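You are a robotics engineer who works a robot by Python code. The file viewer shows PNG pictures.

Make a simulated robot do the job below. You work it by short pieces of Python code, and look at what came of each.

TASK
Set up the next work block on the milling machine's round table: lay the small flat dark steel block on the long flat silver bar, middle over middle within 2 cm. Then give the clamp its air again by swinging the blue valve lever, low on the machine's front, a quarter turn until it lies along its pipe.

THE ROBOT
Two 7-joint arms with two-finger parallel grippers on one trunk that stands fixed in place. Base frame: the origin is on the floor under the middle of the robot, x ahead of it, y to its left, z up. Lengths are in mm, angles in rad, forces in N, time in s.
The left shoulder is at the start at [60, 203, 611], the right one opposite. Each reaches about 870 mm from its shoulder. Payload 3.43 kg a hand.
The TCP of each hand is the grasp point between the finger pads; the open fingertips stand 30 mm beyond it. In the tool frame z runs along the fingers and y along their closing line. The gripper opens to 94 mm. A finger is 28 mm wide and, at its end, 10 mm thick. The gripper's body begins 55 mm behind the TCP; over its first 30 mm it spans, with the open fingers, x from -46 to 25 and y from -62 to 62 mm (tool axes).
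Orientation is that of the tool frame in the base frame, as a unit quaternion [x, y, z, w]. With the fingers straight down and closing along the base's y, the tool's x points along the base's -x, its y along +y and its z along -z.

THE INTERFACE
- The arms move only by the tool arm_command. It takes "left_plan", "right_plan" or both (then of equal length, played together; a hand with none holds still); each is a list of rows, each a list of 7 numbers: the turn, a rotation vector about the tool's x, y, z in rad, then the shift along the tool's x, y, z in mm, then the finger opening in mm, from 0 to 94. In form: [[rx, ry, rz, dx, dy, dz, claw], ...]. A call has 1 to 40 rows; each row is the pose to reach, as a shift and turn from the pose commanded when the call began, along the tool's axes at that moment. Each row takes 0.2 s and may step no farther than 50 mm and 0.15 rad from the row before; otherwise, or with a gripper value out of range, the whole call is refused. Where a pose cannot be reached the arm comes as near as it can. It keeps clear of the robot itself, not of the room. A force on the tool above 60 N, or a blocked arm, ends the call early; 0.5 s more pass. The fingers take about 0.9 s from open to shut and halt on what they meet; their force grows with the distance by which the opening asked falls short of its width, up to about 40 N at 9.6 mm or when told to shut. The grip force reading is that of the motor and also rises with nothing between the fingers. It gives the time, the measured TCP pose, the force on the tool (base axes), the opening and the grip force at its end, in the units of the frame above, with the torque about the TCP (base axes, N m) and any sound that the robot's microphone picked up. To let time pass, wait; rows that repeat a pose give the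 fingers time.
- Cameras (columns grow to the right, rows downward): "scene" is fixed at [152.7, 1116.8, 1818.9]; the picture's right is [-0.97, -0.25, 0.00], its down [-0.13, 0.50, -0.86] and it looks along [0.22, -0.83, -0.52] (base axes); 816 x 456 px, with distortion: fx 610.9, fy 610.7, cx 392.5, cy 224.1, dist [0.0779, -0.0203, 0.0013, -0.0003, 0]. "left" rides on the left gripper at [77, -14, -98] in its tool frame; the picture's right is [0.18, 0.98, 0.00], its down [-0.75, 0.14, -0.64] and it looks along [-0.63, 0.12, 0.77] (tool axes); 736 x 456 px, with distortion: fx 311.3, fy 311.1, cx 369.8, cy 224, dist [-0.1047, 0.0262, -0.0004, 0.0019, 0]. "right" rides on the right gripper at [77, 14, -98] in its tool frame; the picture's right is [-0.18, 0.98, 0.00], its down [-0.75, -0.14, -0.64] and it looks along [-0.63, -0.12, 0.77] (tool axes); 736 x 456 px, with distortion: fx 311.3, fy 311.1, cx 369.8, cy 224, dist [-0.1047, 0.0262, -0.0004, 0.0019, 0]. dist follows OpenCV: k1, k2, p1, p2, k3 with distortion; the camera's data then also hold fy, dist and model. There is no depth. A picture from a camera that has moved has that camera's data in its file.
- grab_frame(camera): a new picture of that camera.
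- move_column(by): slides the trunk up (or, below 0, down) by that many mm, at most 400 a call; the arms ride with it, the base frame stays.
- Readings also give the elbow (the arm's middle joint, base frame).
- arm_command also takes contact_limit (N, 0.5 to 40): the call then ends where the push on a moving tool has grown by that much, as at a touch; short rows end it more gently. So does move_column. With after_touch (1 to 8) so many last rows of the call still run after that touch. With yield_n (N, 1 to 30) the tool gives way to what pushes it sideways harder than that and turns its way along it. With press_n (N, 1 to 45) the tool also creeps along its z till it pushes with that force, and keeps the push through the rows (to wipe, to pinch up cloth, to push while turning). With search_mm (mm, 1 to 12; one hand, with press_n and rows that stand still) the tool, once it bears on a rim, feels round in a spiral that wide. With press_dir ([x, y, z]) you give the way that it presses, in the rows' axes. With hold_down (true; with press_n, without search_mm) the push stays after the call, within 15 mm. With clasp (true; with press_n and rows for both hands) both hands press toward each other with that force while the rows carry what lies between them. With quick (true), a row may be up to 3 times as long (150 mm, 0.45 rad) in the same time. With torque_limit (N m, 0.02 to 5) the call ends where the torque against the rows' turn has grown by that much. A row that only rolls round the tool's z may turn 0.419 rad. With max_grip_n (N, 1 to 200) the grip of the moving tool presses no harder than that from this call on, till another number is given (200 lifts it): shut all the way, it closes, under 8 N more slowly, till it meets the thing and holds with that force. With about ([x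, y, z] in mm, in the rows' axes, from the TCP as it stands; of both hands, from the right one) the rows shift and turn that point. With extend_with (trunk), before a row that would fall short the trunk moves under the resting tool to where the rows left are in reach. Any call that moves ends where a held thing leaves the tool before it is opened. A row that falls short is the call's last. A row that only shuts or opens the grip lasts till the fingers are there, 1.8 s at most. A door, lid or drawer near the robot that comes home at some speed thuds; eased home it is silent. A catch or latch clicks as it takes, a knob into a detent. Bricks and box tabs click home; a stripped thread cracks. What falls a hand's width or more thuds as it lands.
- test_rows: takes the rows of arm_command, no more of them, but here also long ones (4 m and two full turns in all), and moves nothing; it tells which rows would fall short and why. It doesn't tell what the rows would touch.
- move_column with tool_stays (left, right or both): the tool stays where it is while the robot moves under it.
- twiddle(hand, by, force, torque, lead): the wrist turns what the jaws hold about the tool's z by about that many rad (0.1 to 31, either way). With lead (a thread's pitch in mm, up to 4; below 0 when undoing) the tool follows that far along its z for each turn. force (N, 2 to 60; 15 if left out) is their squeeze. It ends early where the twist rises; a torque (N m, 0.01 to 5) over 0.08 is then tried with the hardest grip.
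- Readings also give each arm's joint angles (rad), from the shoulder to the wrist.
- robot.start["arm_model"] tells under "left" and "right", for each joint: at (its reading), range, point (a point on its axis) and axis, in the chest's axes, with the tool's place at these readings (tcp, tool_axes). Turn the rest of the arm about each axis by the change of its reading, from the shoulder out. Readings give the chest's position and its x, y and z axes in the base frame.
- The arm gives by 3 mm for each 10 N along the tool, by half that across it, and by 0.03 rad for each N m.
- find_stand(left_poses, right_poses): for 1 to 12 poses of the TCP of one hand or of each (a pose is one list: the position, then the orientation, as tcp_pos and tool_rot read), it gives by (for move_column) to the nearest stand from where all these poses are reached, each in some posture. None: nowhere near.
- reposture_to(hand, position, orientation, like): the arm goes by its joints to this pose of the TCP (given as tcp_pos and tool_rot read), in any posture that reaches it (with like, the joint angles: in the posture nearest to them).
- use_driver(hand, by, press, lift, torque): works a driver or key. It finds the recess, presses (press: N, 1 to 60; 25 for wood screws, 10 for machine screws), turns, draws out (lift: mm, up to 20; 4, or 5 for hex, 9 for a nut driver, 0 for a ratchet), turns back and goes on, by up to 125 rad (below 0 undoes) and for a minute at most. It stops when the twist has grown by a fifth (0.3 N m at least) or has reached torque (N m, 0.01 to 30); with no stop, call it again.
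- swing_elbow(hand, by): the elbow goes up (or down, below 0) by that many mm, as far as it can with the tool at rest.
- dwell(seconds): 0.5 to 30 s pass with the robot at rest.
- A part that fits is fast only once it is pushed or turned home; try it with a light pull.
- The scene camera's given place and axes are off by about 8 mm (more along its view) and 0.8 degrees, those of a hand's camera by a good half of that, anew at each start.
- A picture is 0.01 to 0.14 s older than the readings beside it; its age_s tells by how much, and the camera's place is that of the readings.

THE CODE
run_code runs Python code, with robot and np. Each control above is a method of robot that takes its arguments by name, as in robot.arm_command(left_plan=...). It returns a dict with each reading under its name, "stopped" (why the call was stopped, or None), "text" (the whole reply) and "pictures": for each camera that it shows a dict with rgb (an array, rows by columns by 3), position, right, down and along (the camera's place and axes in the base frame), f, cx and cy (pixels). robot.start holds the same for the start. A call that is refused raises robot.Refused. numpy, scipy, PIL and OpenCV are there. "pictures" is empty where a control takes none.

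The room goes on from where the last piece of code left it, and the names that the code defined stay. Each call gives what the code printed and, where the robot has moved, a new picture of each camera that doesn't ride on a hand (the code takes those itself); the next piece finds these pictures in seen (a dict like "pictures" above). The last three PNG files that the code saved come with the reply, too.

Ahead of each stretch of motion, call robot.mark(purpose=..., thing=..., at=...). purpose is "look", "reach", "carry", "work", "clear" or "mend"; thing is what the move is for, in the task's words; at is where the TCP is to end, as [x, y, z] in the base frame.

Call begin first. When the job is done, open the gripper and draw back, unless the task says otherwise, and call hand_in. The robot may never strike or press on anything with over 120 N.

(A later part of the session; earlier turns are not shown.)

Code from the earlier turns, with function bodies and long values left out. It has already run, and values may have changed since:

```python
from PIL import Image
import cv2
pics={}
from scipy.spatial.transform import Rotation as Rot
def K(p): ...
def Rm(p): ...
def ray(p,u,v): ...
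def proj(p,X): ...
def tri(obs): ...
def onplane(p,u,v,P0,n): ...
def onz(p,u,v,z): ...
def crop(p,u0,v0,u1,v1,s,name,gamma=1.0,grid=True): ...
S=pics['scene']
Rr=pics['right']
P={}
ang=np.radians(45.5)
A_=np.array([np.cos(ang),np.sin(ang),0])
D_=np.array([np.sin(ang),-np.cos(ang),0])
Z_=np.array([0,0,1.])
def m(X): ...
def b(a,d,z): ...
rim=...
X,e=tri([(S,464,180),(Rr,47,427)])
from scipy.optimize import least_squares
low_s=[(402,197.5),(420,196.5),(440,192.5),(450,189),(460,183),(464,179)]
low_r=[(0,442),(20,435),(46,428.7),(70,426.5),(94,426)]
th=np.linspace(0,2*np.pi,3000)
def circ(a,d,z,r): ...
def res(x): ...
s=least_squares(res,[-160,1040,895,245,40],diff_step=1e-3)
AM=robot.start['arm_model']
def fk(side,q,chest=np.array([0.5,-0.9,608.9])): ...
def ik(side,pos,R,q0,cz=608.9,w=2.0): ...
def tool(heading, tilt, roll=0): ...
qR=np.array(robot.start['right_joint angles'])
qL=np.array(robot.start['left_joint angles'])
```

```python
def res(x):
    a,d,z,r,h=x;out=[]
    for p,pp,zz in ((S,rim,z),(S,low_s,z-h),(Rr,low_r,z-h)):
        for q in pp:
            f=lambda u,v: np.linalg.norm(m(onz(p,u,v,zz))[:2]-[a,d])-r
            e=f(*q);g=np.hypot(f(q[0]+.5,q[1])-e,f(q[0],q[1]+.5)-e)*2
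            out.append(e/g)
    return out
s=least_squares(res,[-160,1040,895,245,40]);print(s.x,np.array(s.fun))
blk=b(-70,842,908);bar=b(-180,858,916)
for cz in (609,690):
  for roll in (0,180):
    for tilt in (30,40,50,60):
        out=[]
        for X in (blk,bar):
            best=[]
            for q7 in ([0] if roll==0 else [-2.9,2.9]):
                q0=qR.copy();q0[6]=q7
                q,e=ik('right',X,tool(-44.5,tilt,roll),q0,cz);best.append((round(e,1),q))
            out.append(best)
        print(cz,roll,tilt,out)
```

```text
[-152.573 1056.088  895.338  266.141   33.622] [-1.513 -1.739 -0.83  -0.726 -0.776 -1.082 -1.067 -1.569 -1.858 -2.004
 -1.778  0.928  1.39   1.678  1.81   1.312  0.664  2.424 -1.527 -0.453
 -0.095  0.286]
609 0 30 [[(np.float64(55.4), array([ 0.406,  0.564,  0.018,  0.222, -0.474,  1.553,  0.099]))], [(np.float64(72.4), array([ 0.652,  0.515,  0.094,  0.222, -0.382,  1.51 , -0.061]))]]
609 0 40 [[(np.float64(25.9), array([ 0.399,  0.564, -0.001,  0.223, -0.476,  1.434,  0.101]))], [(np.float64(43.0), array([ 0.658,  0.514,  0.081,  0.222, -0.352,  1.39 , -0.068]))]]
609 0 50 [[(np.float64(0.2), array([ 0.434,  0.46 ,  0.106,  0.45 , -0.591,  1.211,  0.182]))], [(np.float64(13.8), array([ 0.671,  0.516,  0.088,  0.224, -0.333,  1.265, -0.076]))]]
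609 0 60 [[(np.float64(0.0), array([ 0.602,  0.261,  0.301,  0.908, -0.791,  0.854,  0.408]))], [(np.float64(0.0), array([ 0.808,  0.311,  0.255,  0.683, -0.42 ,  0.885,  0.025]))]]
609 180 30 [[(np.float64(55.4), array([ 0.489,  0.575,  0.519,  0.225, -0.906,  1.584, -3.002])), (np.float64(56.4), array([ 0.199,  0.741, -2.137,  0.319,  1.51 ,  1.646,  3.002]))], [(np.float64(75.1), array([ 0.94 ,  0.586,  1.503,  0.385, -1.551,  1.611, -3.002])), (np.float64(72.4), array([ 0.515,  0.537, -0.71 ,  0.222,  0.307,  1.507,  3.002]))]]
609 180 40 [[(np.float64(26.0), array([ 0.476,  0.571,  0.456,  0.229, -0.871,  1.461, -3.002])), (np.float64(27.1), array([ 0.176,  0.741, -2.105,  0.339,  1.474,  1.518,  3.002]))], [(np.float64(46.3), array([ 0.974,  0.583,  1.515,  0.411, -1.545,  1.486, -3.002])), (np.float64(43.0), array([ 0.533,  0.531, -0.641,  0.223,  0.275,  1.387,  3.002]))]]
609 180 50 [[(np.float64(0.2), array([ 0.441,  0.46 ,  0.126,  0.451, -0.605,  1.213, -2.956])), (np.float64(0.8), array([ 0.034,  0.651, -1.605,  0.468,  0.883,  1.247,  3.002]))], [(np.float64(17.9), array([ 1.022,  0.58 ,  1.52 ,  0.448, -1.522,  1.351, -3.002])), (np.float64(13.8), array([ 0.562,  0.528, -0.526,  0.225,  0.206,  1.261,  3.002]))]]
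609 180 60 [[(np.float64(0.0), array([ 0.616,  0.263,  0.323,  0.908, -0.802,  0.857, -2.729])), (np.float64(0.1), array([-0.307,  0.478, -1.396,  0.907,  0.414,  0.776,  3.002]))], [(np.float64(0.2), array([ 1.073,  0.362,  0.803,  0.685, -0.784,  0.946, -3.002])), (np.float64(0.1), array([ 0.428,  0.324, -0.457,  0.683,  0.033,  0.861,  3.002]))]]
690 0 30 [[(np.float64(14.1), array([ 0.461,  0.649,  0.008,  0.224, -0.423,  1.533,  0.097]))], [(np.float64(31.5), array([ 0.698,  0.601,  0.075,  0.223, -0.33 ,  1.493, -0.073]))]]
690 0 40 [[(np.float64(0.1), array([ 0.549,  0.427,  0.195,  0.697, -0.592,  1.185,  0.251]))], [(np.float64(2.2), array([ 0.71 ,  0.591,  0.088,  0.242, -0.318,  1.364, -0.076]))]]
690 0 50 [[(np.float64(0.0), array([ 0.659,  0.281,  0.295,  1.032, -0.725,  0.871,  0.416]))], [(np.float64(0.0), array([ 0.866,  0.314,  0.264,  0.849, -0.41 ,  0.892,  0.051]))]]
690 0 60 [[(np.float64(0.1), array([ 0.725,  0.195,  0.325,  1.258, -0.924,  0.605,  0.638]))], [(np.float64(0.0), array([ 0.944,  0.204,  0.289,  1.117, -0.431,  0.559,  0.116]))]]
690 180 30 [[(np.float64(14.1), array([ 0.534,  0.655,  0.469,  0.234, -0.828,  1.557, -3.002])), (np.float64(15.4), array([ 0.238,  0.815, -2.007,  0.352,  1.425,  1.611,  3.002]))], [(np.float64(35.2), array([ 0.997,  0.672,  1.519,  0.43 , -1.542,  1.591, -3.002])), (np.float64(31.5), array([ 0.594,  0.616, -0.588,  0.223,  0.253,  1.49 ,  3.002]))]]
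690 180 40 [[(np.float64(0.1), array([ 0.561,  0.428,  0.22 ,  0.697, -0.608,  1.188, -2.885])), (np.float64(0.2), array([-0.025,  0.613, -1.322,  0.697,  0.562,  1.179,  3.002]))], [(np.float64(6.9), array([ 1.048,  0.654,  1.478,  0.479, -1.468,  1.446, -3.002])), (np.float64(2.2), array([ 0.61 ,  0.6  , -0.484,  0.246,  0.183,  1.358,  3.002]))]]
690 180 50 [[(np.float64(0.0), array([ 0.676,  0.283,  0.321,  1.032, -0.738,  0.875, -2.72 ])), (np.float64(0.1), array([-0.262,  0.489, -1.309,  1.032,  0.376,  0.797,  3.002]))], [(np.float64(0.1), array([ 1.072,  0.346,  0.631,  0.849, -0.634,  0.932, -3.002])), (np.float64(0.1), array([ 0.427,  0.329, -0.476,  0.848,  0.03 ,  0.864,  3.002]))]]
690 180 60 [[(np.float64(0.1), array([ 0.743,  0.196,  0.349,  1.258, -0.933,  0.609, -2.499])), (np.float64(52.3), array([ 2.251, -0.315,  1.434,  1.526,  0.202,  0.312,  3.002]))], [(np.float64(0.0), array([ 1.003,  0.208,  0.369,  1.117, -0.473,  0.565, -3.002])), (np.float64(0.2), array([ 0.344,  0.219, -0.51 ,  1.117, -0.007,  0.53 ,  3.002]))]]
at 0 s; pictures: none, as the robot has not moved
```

```python
from scipy.spatial.transform import Slerp, RotationSpline
from scipy.interpolate import CubicSpline, PchipInterpolator
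state=dict(robot.start)
def pose(side): return np.array(state[side+'_tcp_pos'],float),Rot.from_quat(state[side+'_tool_rot']).as_matrix()
CAM={}
for sd in ('left','right'):
    p,R=pose(sd);c=pics[sd];CAM[sd]=(R.T@(c['position']-p),R.T@Rm(c))
def vcam(sd,p,R):
    c=dict(pics[sd]);c['position']=p+R@CAM[sd][0];M=R@CAM[sd][1];c['right'],c['down'],c['along']=M.T;return c
def mkrows(side,wps,g0=None,step=35,rstep=0.11,start=None,nmin=2):
    p0,R0=start if start is not None else pose(side)
    if g0 is None: g0=min(94,state[side+'_finger_gap'])
    Ps=np.array([p0]+[w[0] for w in wps]);Rs=Rot.from_matrix([R0]+[w[1] for w in wps]);Gs=[g0]+[w[2] for w in wps]
    seg=[max(np.linalg.norm(Ps[i+1]-Ps[i])/step,(Rs[i].inv()*Rs[i+1]).magnitude()/rstep,1e-3) for i in range(len(wps))]
    T=np.r_[0,np.cumsum(seg)];n=max(nmin,int(np.ceil(T[-1]*1.25)))
    u=np.arange(1,n+1)/n;s=(0.5*u+0.5*(3*u*u-2*u**3))*T[-1];s=np.minimum(s,T[-1])
    pp=PchipInterpolator(T,Ps)(s);RR=Slerp(T,Rs)(s).as_matrix();gg=np.interp(s,T,Gs)
    return [[*map(float,Rot.from_matrix(R0.T@R).as_rotvec()),*map(float,R0.T@(p-p0)),float(g)] for p,R,g in zip(pp,RR,gg)]
def upd(r,side):
    state.update({k:v for k,v in r.items() if k!='pictures'})
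    print('t',r['t'],'stopped',r['stopped']);p,R=pose(side)
    print('tcp',p,'m',m(p),'z axis',m(R[:,2]),'y axis',m(R[:,1]))
    for k in ('wrist_force','moment','finger_gap','grip_force','joint angles','elbow'): print(' ',k,r.get(side+'_'+k))
    print(' chest',r.get('chest position'),{k:v for k,v in r.items() if k not in robot.start})
def run(side,rows,**kw):
    r=robot.arm_command(**{side+'_plan':rows},**kw);upd(r,side);return r
def grab(c,name=None,s=2,gamma=0.7):
    p=robot.grab_frame(camera=c)['pictures'][c]
    if name: crop(p,0,0,p['rgb'].shape[1],p['rgb'].shape[0],s,name,gamma)
    return p
zt=892
feat=[onz(S,u,v,zt+18) for u,v in [(411.5,172.7),(419.5,178),(407.5,181.5),(399,176)]]+[onz(S,u,v,zt+7) for u,v in [(411,169),(412,165.5),(456,174.5),(457,171)]]
print([m(f) for f in feat])
ims=[]
for (a,d,z,t) in [(-115,740,1010,25),(-115,760,1000,25)]:
    c=vcam('right',b(a,d,z),tool(-44.5,t));im=Rr['rgb'].copy()
    for u,v in proj(c,feat): cv2.circle(im,(int(u),int(v)),3,(255,0,0),-1)
    ims.append(im);print(ik('right',b(a,d,z),tool(-44.5,t),qR,689))
Image.fromarray(np.vstack(ims)).save('a.png')
```

```text
[array([-96.697, 871.022, 910.   ]), array([-98.204, 824.371, 910.   ]), array([-50.941, 823.347, 910.   ]), array([-48.015, 871.579, 910.   ]), array([-122.636,  914.655,  899.   ]), array([-140.396,  936.159,  899.   ]), array([-229.737,  801.079,  899.   ]), array([-248.349,  820.943,  899.   ])]
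(array([ 0.405,  0.433, -0.022,  0.223, -0.439,  1.82 ,  0.034]), np.float64(21.205143842511976))
(array([ 0.431,  0.46 , -0.018,  0.223, -0.423,  1.778,  0.032]), np.float64(26.65305405549213))
at 0 s; pictures: a.png
```

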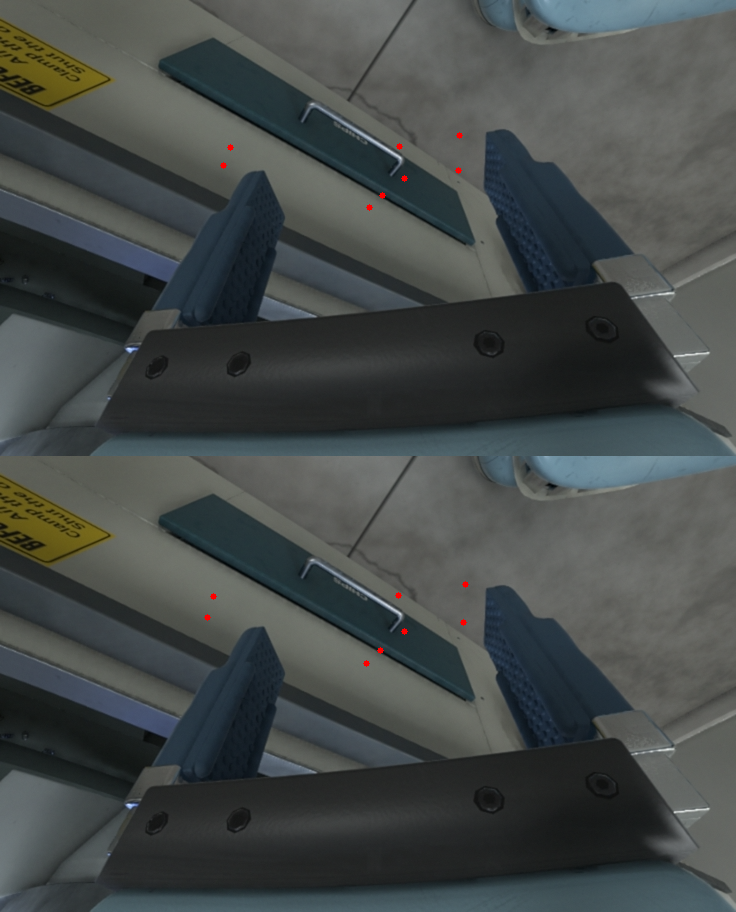

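```python
ims=[]
for (a,d,z,t) in [(-120,700,990,27),(-85,785,975,38)]:
    c=vcam('right',b(a,d,z),tool(-44.5,t));im=Rr['rgb'].copy()
    for u,v in proj(c,feat): cv2.circle(im,(int(u),int(v)),3,(255,0,0),-1)
    ims.append(im);print(ik('right',b(a,d,z),tool(-44.5,t),qR,689))
Image.fromarray(np.vstack(ims)).save('a.png')
def P7(p,R): return [*map(float,p),*map(float,Rot.from_matrix(R).as_quat())]
print(robot.find_stand(right_poses=[P7(b(-120,700,990),tool(-44.5,27)),P7(b(-73,838,925),tool(-44.5,45)),P7(b(-185,858,960),tool(-44.5,45))])['text'])
for roll in (-180,-90,0,90,180):
    q,e=ik('left',b(465,560,580),tool(-44.5,90,roll),qL,689);print(roll,q,e,m(fk('left',q,np.array([0,0,689]))[2][3]))
```

```text
(array([ 0.644,  0.16 ,  0.338,  0.75 , -0.542,  1.621,  0.185]), np.float64(0.06994455328599762))
(array([ 0.468,  0.329,  0.144,  0.619, -0.56 ,  1.389,  0.198]), np.float64(0.07149425627298145))
by: None
-180 [-0.182  1.152 -0.061  1.442  2.381  0.926  0.169] 0.07154113065368733 [400.608 142.555 809.805]
-90 [ 0.507  1.586  1.159  1.442 -0.689 -0.241  0.534] 0.06761942045749177 [495.069  39.681 624.684]
0 [ 0.049  1.177  0.291  1.442 -0.865 -0.759 -0.042] 0.060768251880139255 [445.987 107.93  781.913]
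90 [-0.243  1.158 -0.153  1.442 -0.728 -0.967 -1.347] 0.07928616707700539 [387.19  151.783 813.938]
180 [-0.182  1.152 -0.061  1.442  2.381  0.926  0.169] 0.0715411321059187 [400.608 142.555 809.805]
at 0 s; pictures: scene, a.png
```

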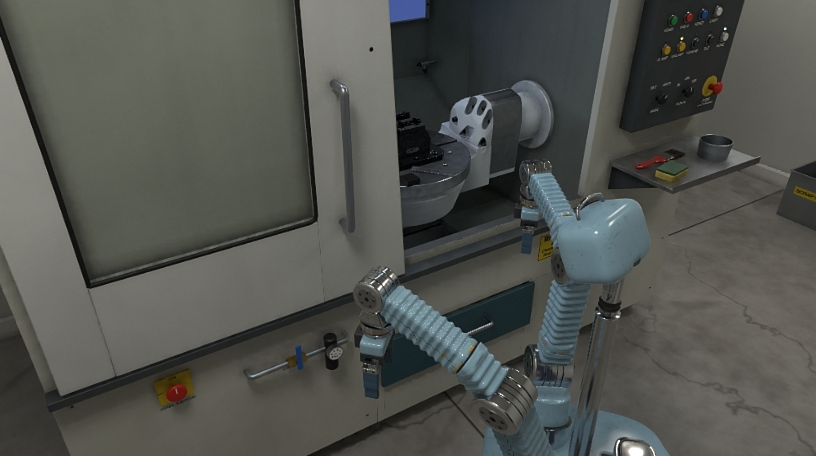

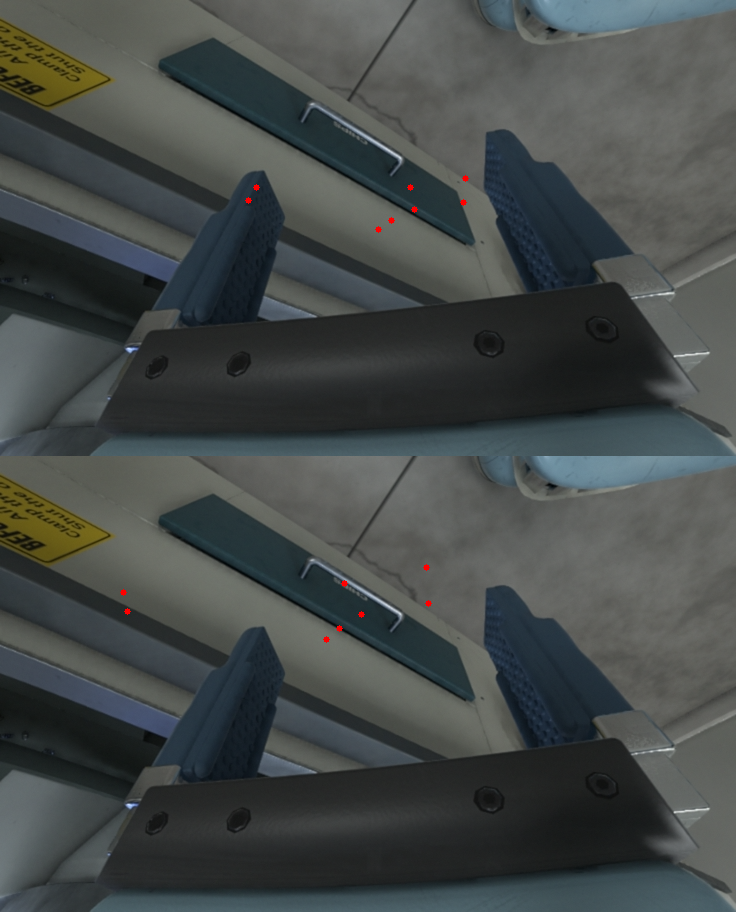

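```python
for nm,X,ts in [('view',b(-110,715,995),(27,32)),('pre',b(-80,790,975),(40,48)),('blk',b(-73,838,925),(45,50,55)),('bar',b(-185,858,955),(45,50,55,60))]:
    for t in ts:
        print(nm,t,robot.find_stand(right_poses=[P7(X,tool(-44.5,t))])['text'],ik('right',X,tool(-44.5,t),qR,689))
```

```text
view 27 by: None (array([ 0.49 ,  0.265,  0.196,  0.562, -0.55 ,  1.693,  0.151]), np.float64(0.10472009793160575))
view 32 by: None (array([ 0.64 ,  0.153,  0.357,  0.788, -0.573,  1.519,  0.216]), np.float64(0.06397196849613669))
pre 40 by: None (array([ 0.474,  0.314,  0.163,  0.666, -0.583,  1.332,  0.224]), np.float64(0.06213407848239641))
pre 48 by: None (array([ 0.624,  0.179,  0.319,  0.961, -0.672,  1.075,  0.342]), np.float64(0.05231589532836523))
blk 45 by: None (array([ 0.518,  0.345,  0.125,  0.817, -0.576,  1.061,  0.277]), np.float64(0.04810664463021993))
blk 50 by: None (array([ 0.566,  0.275,  0.176,  0.976, -0.651,  0.907,  0.358]), np.float64(0.05759284970889465))
blk 55 by: None (array([ 0.608,  0.222,  0.211,  1.106, -0.734,  0.765,  0.449]), np.float64(0.074856278530446))
bar 45 by: None (array([ 0.692,  0.553,  0.029,  0.226, -0.263,  1.318, -0.092]), np.float64(7.595564200139445))
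bar 50 by: None (array([ 0.727,  0.406,  0.079,  0.54 , -0.294,  1.085, -0.046]), np.float64(0.08152121727013828))
bar 55 by: None (array([ 0.773,  0.3  ,  0.121,  0.777, -0.317,  0.873, -0.006]), np.float64(0.04539917621796488))
bar 60 by: None (array([ 0.806,  0.232,  0.138,  0.937, -0.326,  0.695,  0.02 ]), np.float64(0.052949845121511525))
at 0 s; pictures: scene
```

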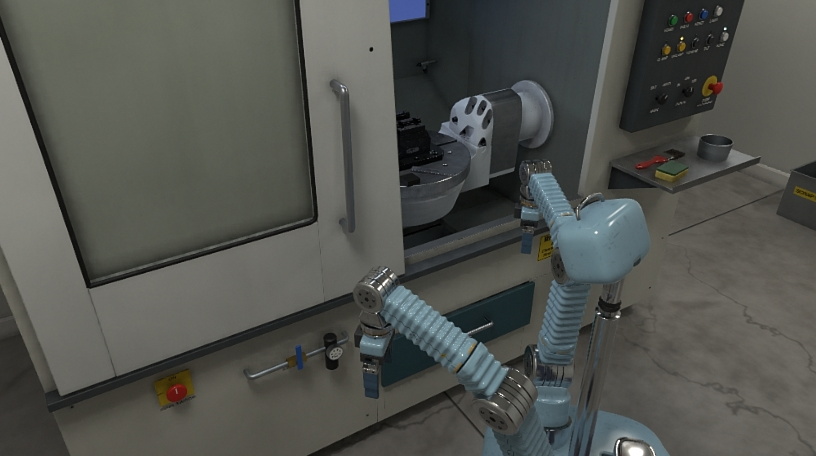

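```python
p,R=pose('right')
print(robot.find_stand(right_poses=[P7(p,R)])['text'])
for nm,X,t in [('view',b(-110,715,995),30),('blk',b(-73,838,925),50),('bar',b(-185,858,955),50)]:
    for dz in (0,-80):
        rows=mkrows('right',[(X+Z_*dz,tool(-44.5,t),94)])
        print(nm,dz,robot.test_rows(right_plan=rows)['text'])
        print('   ',robot.find_stand(right_poses=[P7(X+Z_*dz,tool(-44.5,t))])['text'])
```

```text
by: 0.0
view 0 right hand would fall short: row 9, 10, 11, 12 (row 9: joint 6 at its end (1 is at the shoulder); short by 15.0 mm and 0.035 rad; no clear posture reaches the last pose from here; it does with the tool turned by [-0.367, -0.367, 0.0] rad about the base axes; with extend_with the robot looks for a place from which the rows are in reach)
    by: None
view -80 every row is in reach
    by: None
blk 0 right hand would fall short: row 16 (row 16: the arm is stretched; short by 15.0 mm and 0.035 rad; the last pose is in reach with the trunk moved by 50.0 mm; with extend_with the robot looks for a place from which the rows are in reach)
    by: None
blk -80 every row is in reach
    by: 0.0
bar 0 right hand would fall short: row 12, 13, 14, 15, 16 (row 12: the arm is stretched; short by 19.0 mm and 0.052 rad; no clear posture reaches the last pose from here; it does with the tool turned by [-0.367, -0.367, 0.0] rad about the base axes; with extend_with the robot looks for a place from which the rows are in reach)
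    by: None
bar -80 every row is in reach
    by: None
at 0 s; pictures: scene
```

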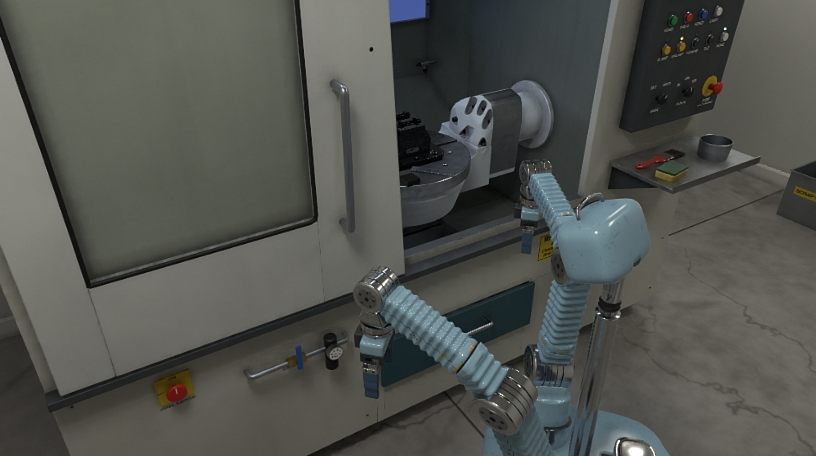

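```python
V1=b(-110,715,1000)
robot.mark(purpose='reach',thing='small flat dark steel block',at=V1.tolist())
r=robot.move_column(by=80);upd(r,'right')
L1=grab('left');R0b=grab('right')
rows=mkrows('right',[(V1,tool(-44.5,31),94)])
t=robot.test_rows(right_plan=rows)['text'];print(t)
if 'every row' in t:
    r=run('right',rows)
    R1=grab('right','a.png')
```

```text
t 1.6 stopped None
tcp [ 157.6 -471.1  935.1] m [-225.549  442.607  935.1  ] z axis [ 0.    -0.003 -1.   ] y axis [ 0.713 -0.701  0.002]
  wrist_force [-1.2, 0.3, -0.7]
  moment [-0.03, 0.01, 0.02]
  finger_gap 93.9
  grip_force 0.1
  joint angles [1.29, -0.475, 0.188, 1.496, -0.07, 1.799, -1.134]
  elbow [31.9, -197.3, 1036.0]
 chest [0.7, -0.7, 689.4] {}
every row is in reach
t 4.5 stopped None
tcp [ 431.1 -582.4 1002.3] m [-113.235  715.692 1002.3  ] z axis [ 0.003  0.515 -0.857] y axis [ 1.    -0.001  0.003]
  wrist_force [1.0, -0.2, -0.3]
  moment [0.0, 0.01, 0.0]
  finger_gap 93.9
  grip_force 0.1
  joint angles [0.944, 0.251, 0.953, 0.677, -0.859, 1.662, 0.262]
  elbow [146.8, -379.1, 972.8]
 chest [1.1, -1.1, 689.2] {"right joints allow a turn about the tool's z of": [2.793, -3.316]}
at 5 s; pictures: scene, a.png
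```

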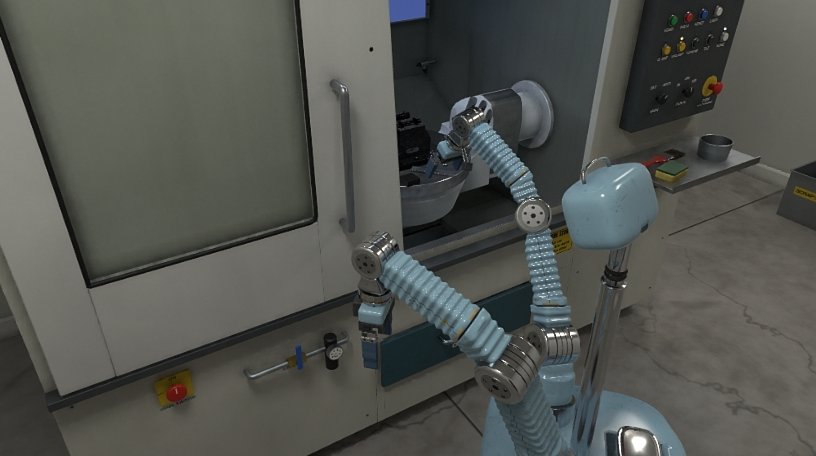

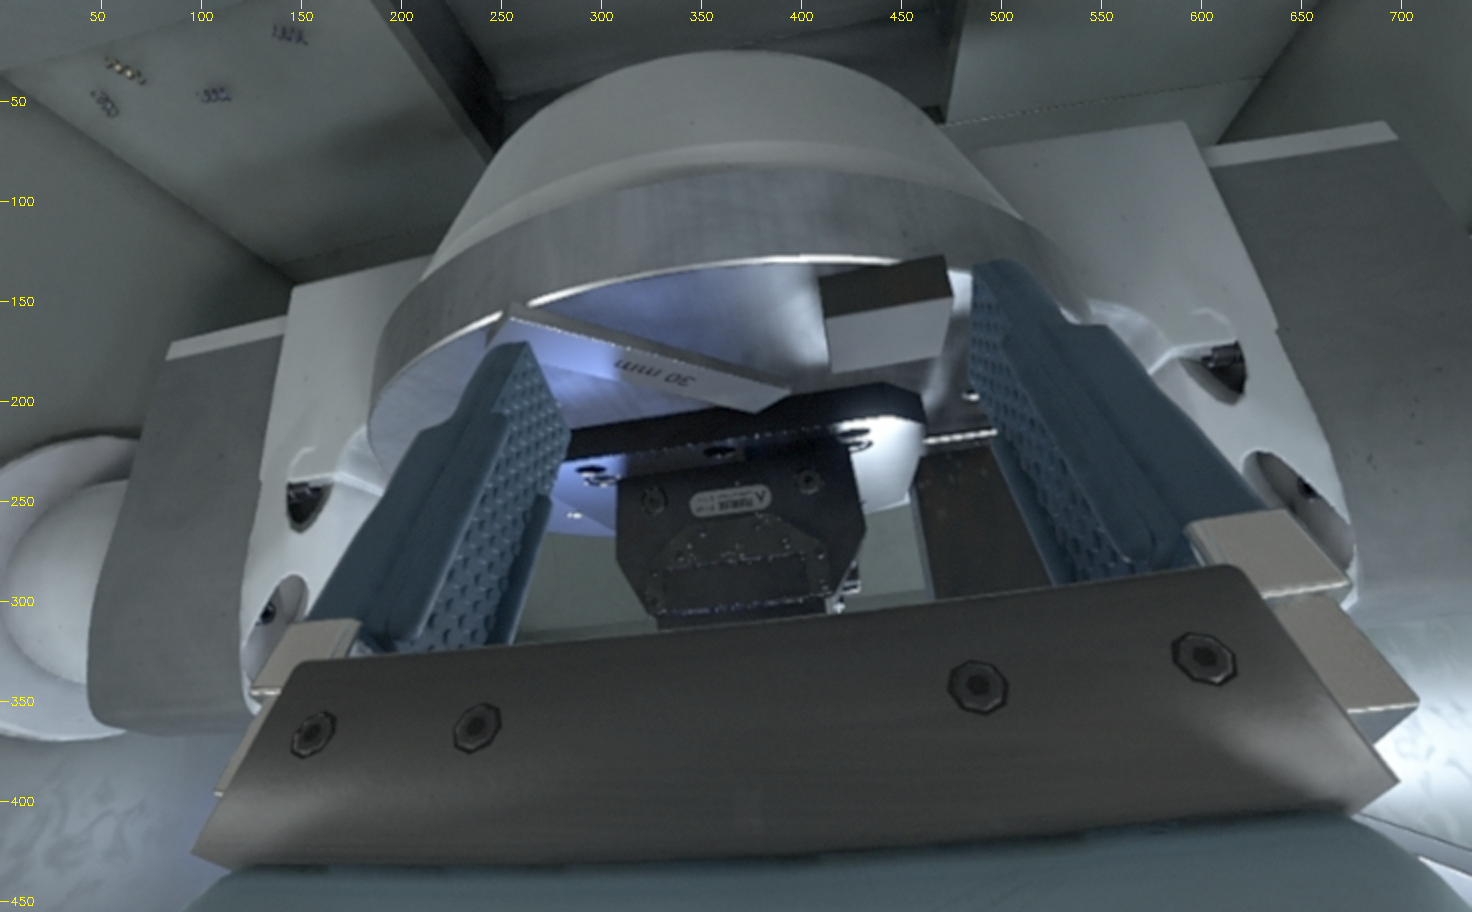

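```python
crop(R1,365,115,495,220,10,'a.png',0.8)
crop(R1,230,135,405,220,8,'b.png',0.8)
im=Image.fromarray(((R1['rgb']/255.)**0.6*255).astype(np.uint8)).rotate(180).resize((1472,912),Image.LANCZOS);im.save('c.png')
```

```text
at 5 s; pictures: a.png, b.png, c.png
```

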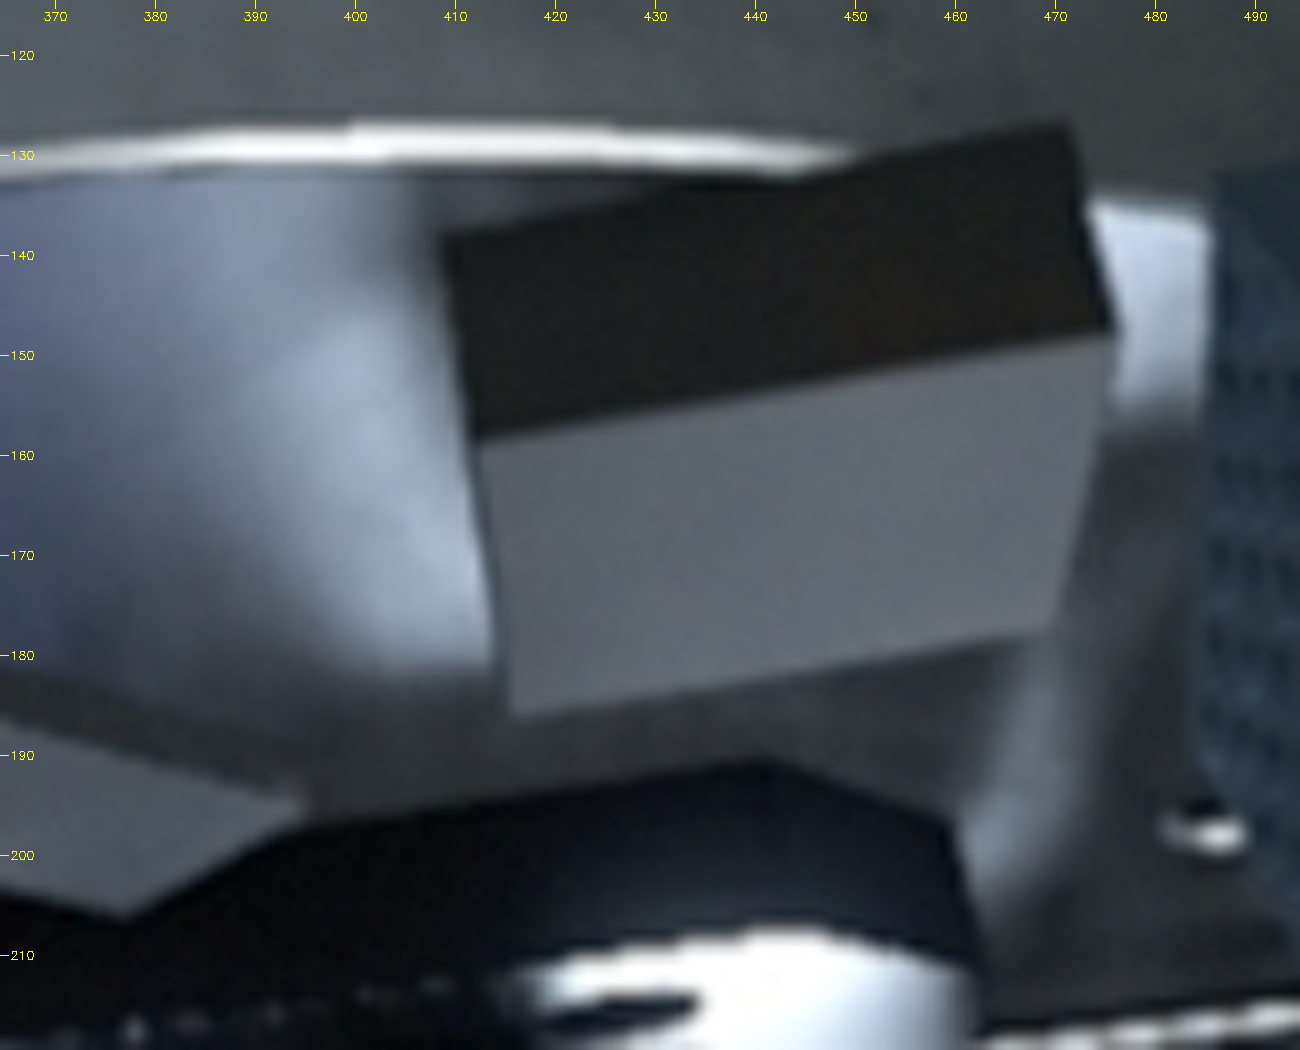

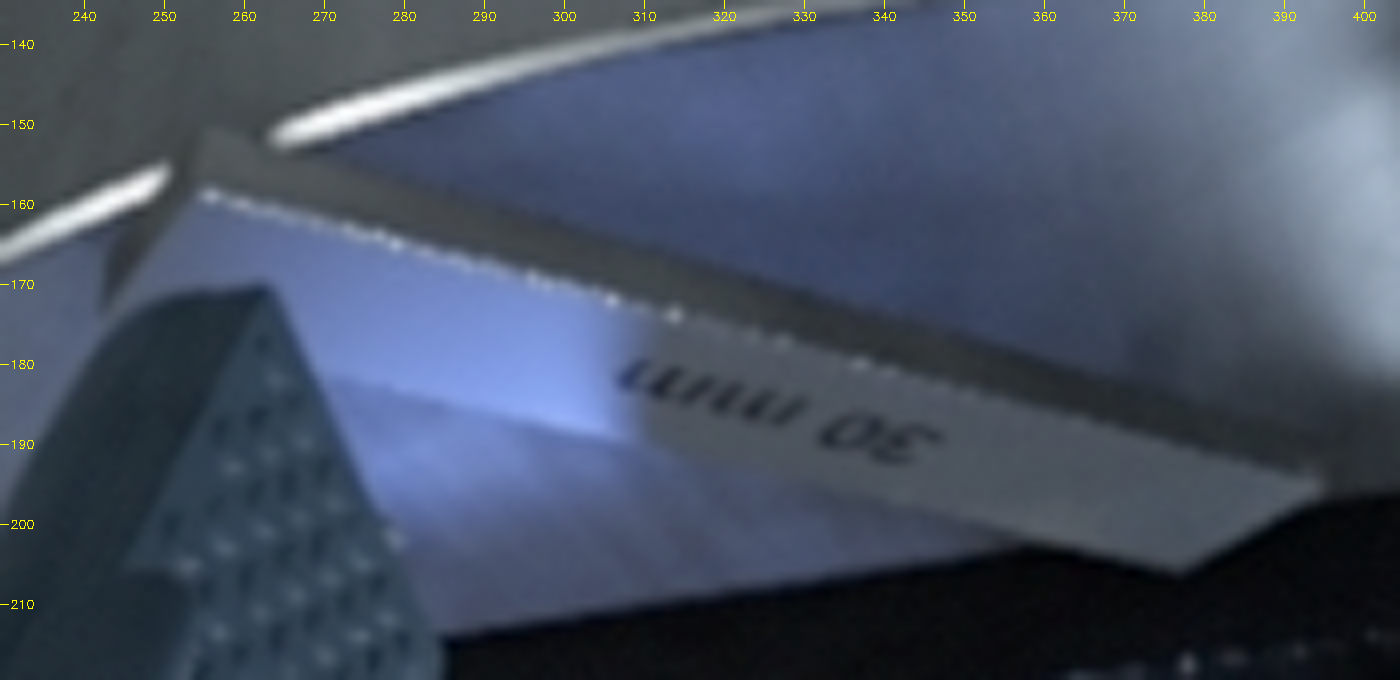

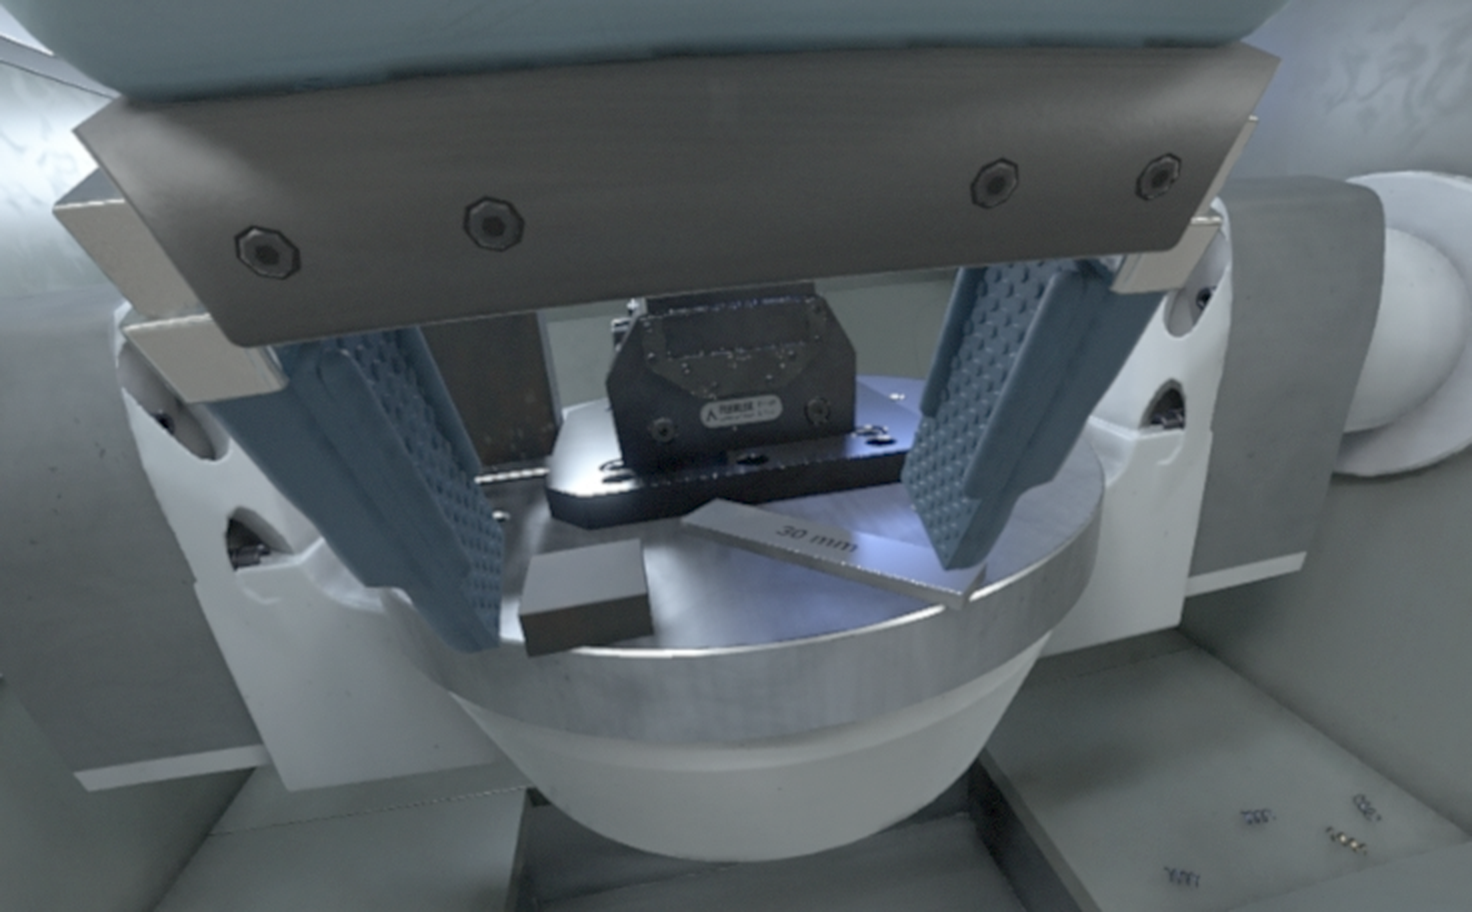

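```python
blk1={'FR':(415.6,186.2),'NR':(412,158.6),'NL':(476.2,147.7),'FL':(469.8,177.5)}
blk1b={'NR':(408.6,138.2),'NL':(471.3,126.6)}
blkS={'FR':(411.2,172.5),'NR':(419.4,178),'NL':(407.4,181.5)}
for k in blkS:
    X,e=tri([(S,*blkS[k]),(R1,*blk1[k])]);print(k,m(X),e)
X,e=tri([(S,407.3,186.5),(R1,*blk1b['NL'])]);print('NLb',m(X),e)
X,e=tri([(S,412.3,165.2),(R1,377.5,206.3)]);print('bar far',m(X),e)
X,e=tri([(Rr,12,313.5),(R1,146,143.5)]);print('cradle hand only',m(X),e)
X,e=tri([(S,488.6,183.7),(R1,146,143.5)]);print('cradle',m(X),e)
bar1=[(254.5,158.3),(396,195),(377.5,206.3),(242.3,174.3)]
for zt in (885,890,895,900):
    Q=np.array([m(onz(R1,*blk1[k],zt+20)) for k in blk1]);Qb=np.array([m(onz(R1,*blk1b[k],zt)) for k in blk1b])
    B=np.array([m(onz(R1,*q,zt+8)) for q in bar1])
    print(zt,'blk',Q.mean(0),np.linalg.norm(Q-np.roll(Q,1,0),axis=1),'\n',Q,Qb,'\nbar',B.mean(0),np.linalg.norm(B-np.roll(B,1,0),axis=1),B[0],m(onz(R1,255.5,150.3,zt)))
```

```text
FR [-85.45  855.988 922.812] [2.6, 2.6]
NR [-87.297 809.611 921.533] [2.1, 2.1]
NL [-39.218 806.556 922.761] [2.1, 2.1]
NLb [-38.93  806.354 904.339] [1.7, 1.7]
bar far [-127.04   913.67   914.065] [1.3, 1.3]
cradle hand only [-493.321  944.877  733.116] [3.0, 3.0]
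cradle [-517.644  966.102  712.553] [2.2, 2.2]
885 blk [-56.551 870.644 905.   ] [56.52  57.649 56.008 57.923] 
 [[-83.696 899.945 905.   ]
 [-85.662 842.329 905.   ]
 [-29.665 841.217 905.   ]
 [-27.182 899.087 905.   ]] [[-85.671 840.108 885.   ]
 [-29.964 838.097 885.   ]] 
bar [-176.146  890.551  893.   ] [ 32.339 170.071  36.827 172.401] [-220.948  815.893  893.   ] [-220.247  815.721  885.   ]
890 blk [-58.048 861.021 910.   ] [54.513 55.602 54.019 55.866] 
 [[-84.229 889.28  910.   ]
 [-86.125 833.711 910.   ]
 [-32.117 832.638 910.   ]
 [-29.722 888.453 910.   ]] [[-86.076 832.63  890.   ]
 [-32.102 830.683 890.   ]] 
bar [-173.613  881.031  898.   ] [ 31.281 164.506  35.622 166.76 ] [-216.949  808.816  898.   ] [-216.468  809.002  890.   ]
895 blk [-59.546 851.397 915.   ] [52.506 53.555 52.03  53.809] 
 [[-84.762 878.616 915.   ]
 [-86.589 825.092 915.   ]
 [-34.569 824.059 915.   ]
 [-32.262 877.819 915.   ]] [[-86.482 825.153 895.   ]
 [-34.24  823.268 895.   ]] 
bar [-171.079  871.512  903.   ] [ 30.222 158.941  34.417 161.119] [-212.949  801.74   903.   ] [-212.689  802.283  895.   ]
900 blk [-61.043 841.773 920.   ] [50.499 51.508 50.041 51.752] 
 [[-85.296 867.952 920.   ]
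 [-87.052 816.474 920.   ]
 [-37.021 815.48  920.   ]
 [-34.803 867.185 920.   ]] [[-86.888 817.676 900.   ]
 [-36.378 815.853 900.   ]] 
bar [-168.545  861.992  908.   ] [ 29.164 153.376  33.212 155.477] [-208.949  794.663  908.   ] [-208.91   795.564  900.   ]
at 5 s; pictures: none, as the robot has not moved
```

```python
c0=vcam('right',np.zeros(3),np.eye(3))
print(proj(c0,[[14,-47,30],[-14,-47,30],[14,47,30],[-14,47,30]]))
for (u,v),y in [((263,170.3),-47),((285,217),-47),((486,132),47),((484,188),47)]: print(onplane(c0,u,v,[0,y,0],[0,1,0]))
V2=b(-64,785,975)
robot.mark(purpose='reach',thing='small flat dark steel block',at=V2.tolist())
rows=mkrows('right',[(V2,tool(-44,46),80)],step=25,rstep=0.08)
t=robot.test_rows(right_plan=rows)['text'];print(t)
if 'every row' in t:
    r=run('right',rows)
    R2=grab('right','a.png')
```

```text
[[266.883 169.145]
 [287.16  214.733]
 [469.549 134.276]
 [469.021 187.004]]
[ 15.874 -47.     25.791]
[-12.764 -47.     26.583]
[25.293 47.     6.885]
[ 1.33  47.     6.271]
every row is in reach
t 6.9 stopped None
tcp [ 514.3 -593.9  974.7] m [-63.122 783.095 974.7  ] z axis [-0.001  0.72  -0.694] y axis [ 1.    -0.005 -0.007]
  wrist_force [0.6, 0.0, -1.1]
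  moment [0.0, 0.01, 0.01]
  finger_gap 79.2
  grip_force 0.1
  joint angles [0.997, 0.26, 0.976, 0.941, -0.97, 1.234, 0.454]
  elbow [142.5, -385.0, 969.8]
 chest [1.0, 0.0, 689.7] {"right joints allow a turn about the tool's z of": [2.618, -3.491]}
at 7 s; pictures: scene, a.png
```

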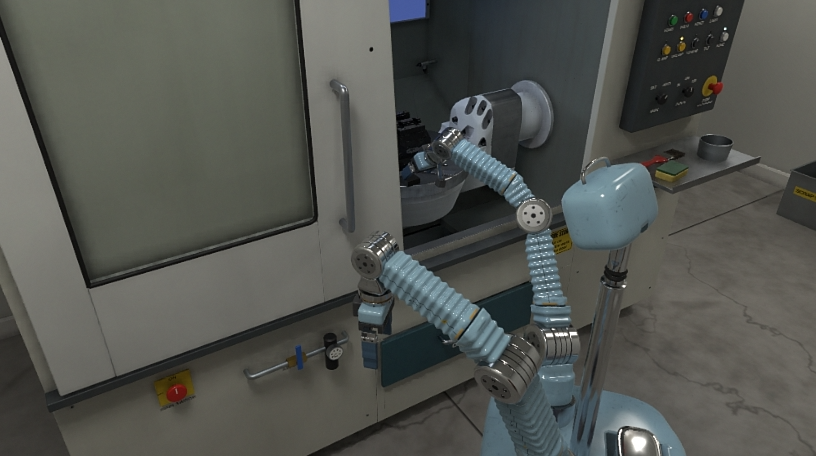

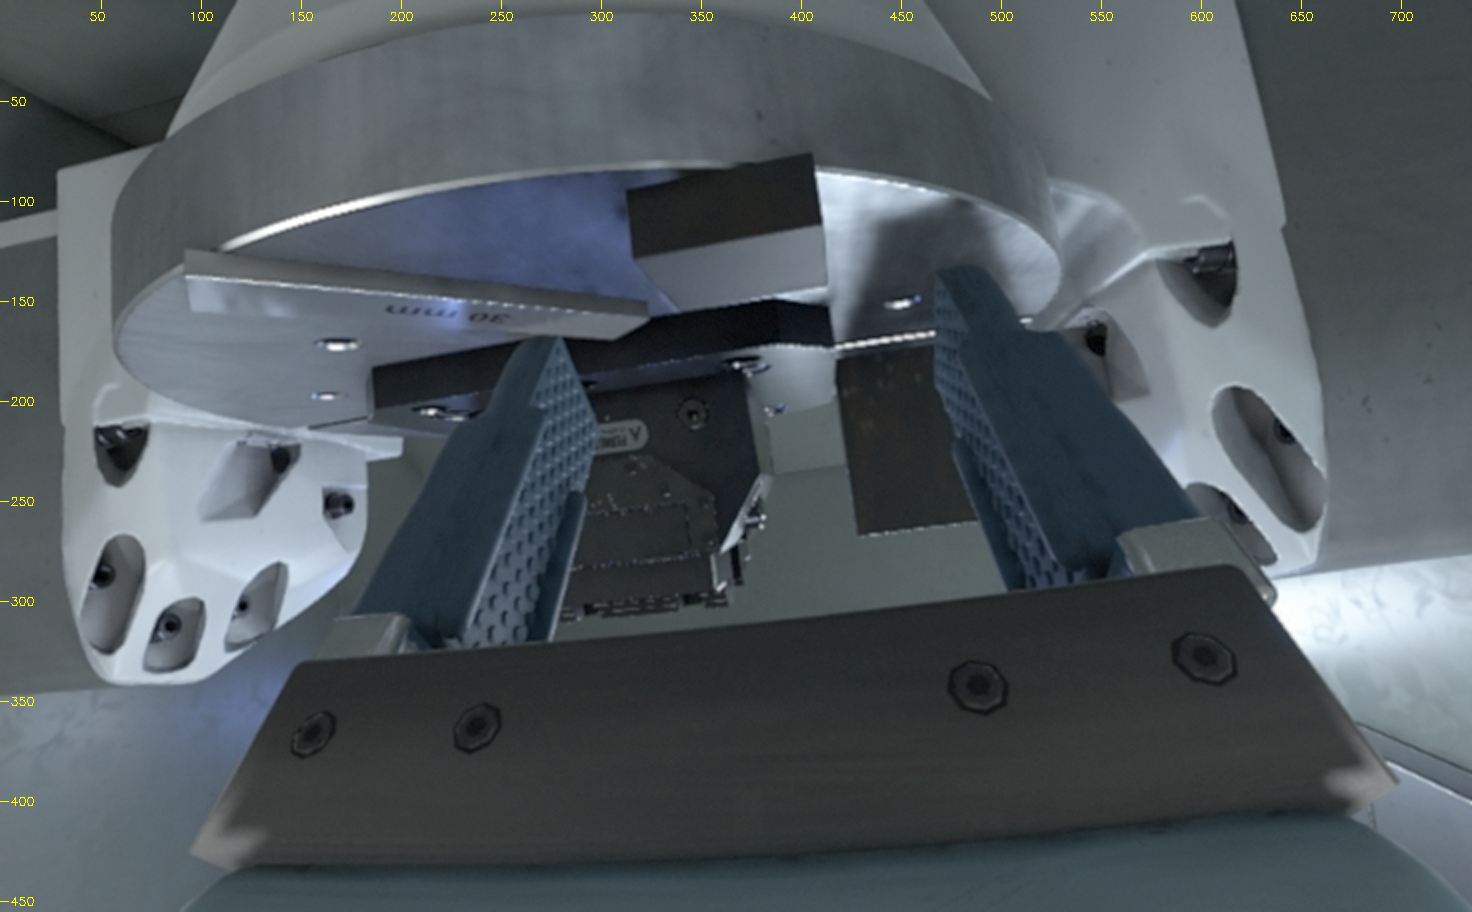

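```python
crop(R2,290,65,430,180,9,'a.png',0.8)
crop(R2,80,110,200,210,9,'b.png',0.8)
def cr(p,u0,v0,u1,v1,s,g=0.7):
    crop(p,u0,v0,u1,v1,s,'tmp.bmp',g);return np.array(Image.open('tmp.bmp'))
Image.fromarray(np.vstack([np.hstack([cr(Rr,240,160,310,230,8),cr(Rr,455,122,525,192,8)]),np.hstack([cr(R2,250,155,320,225,8),cr(R2,440,125,510,195,8)])])).save('c.png')
```

```text
at 7 s; pictures: a.png, b.png, c.png
```

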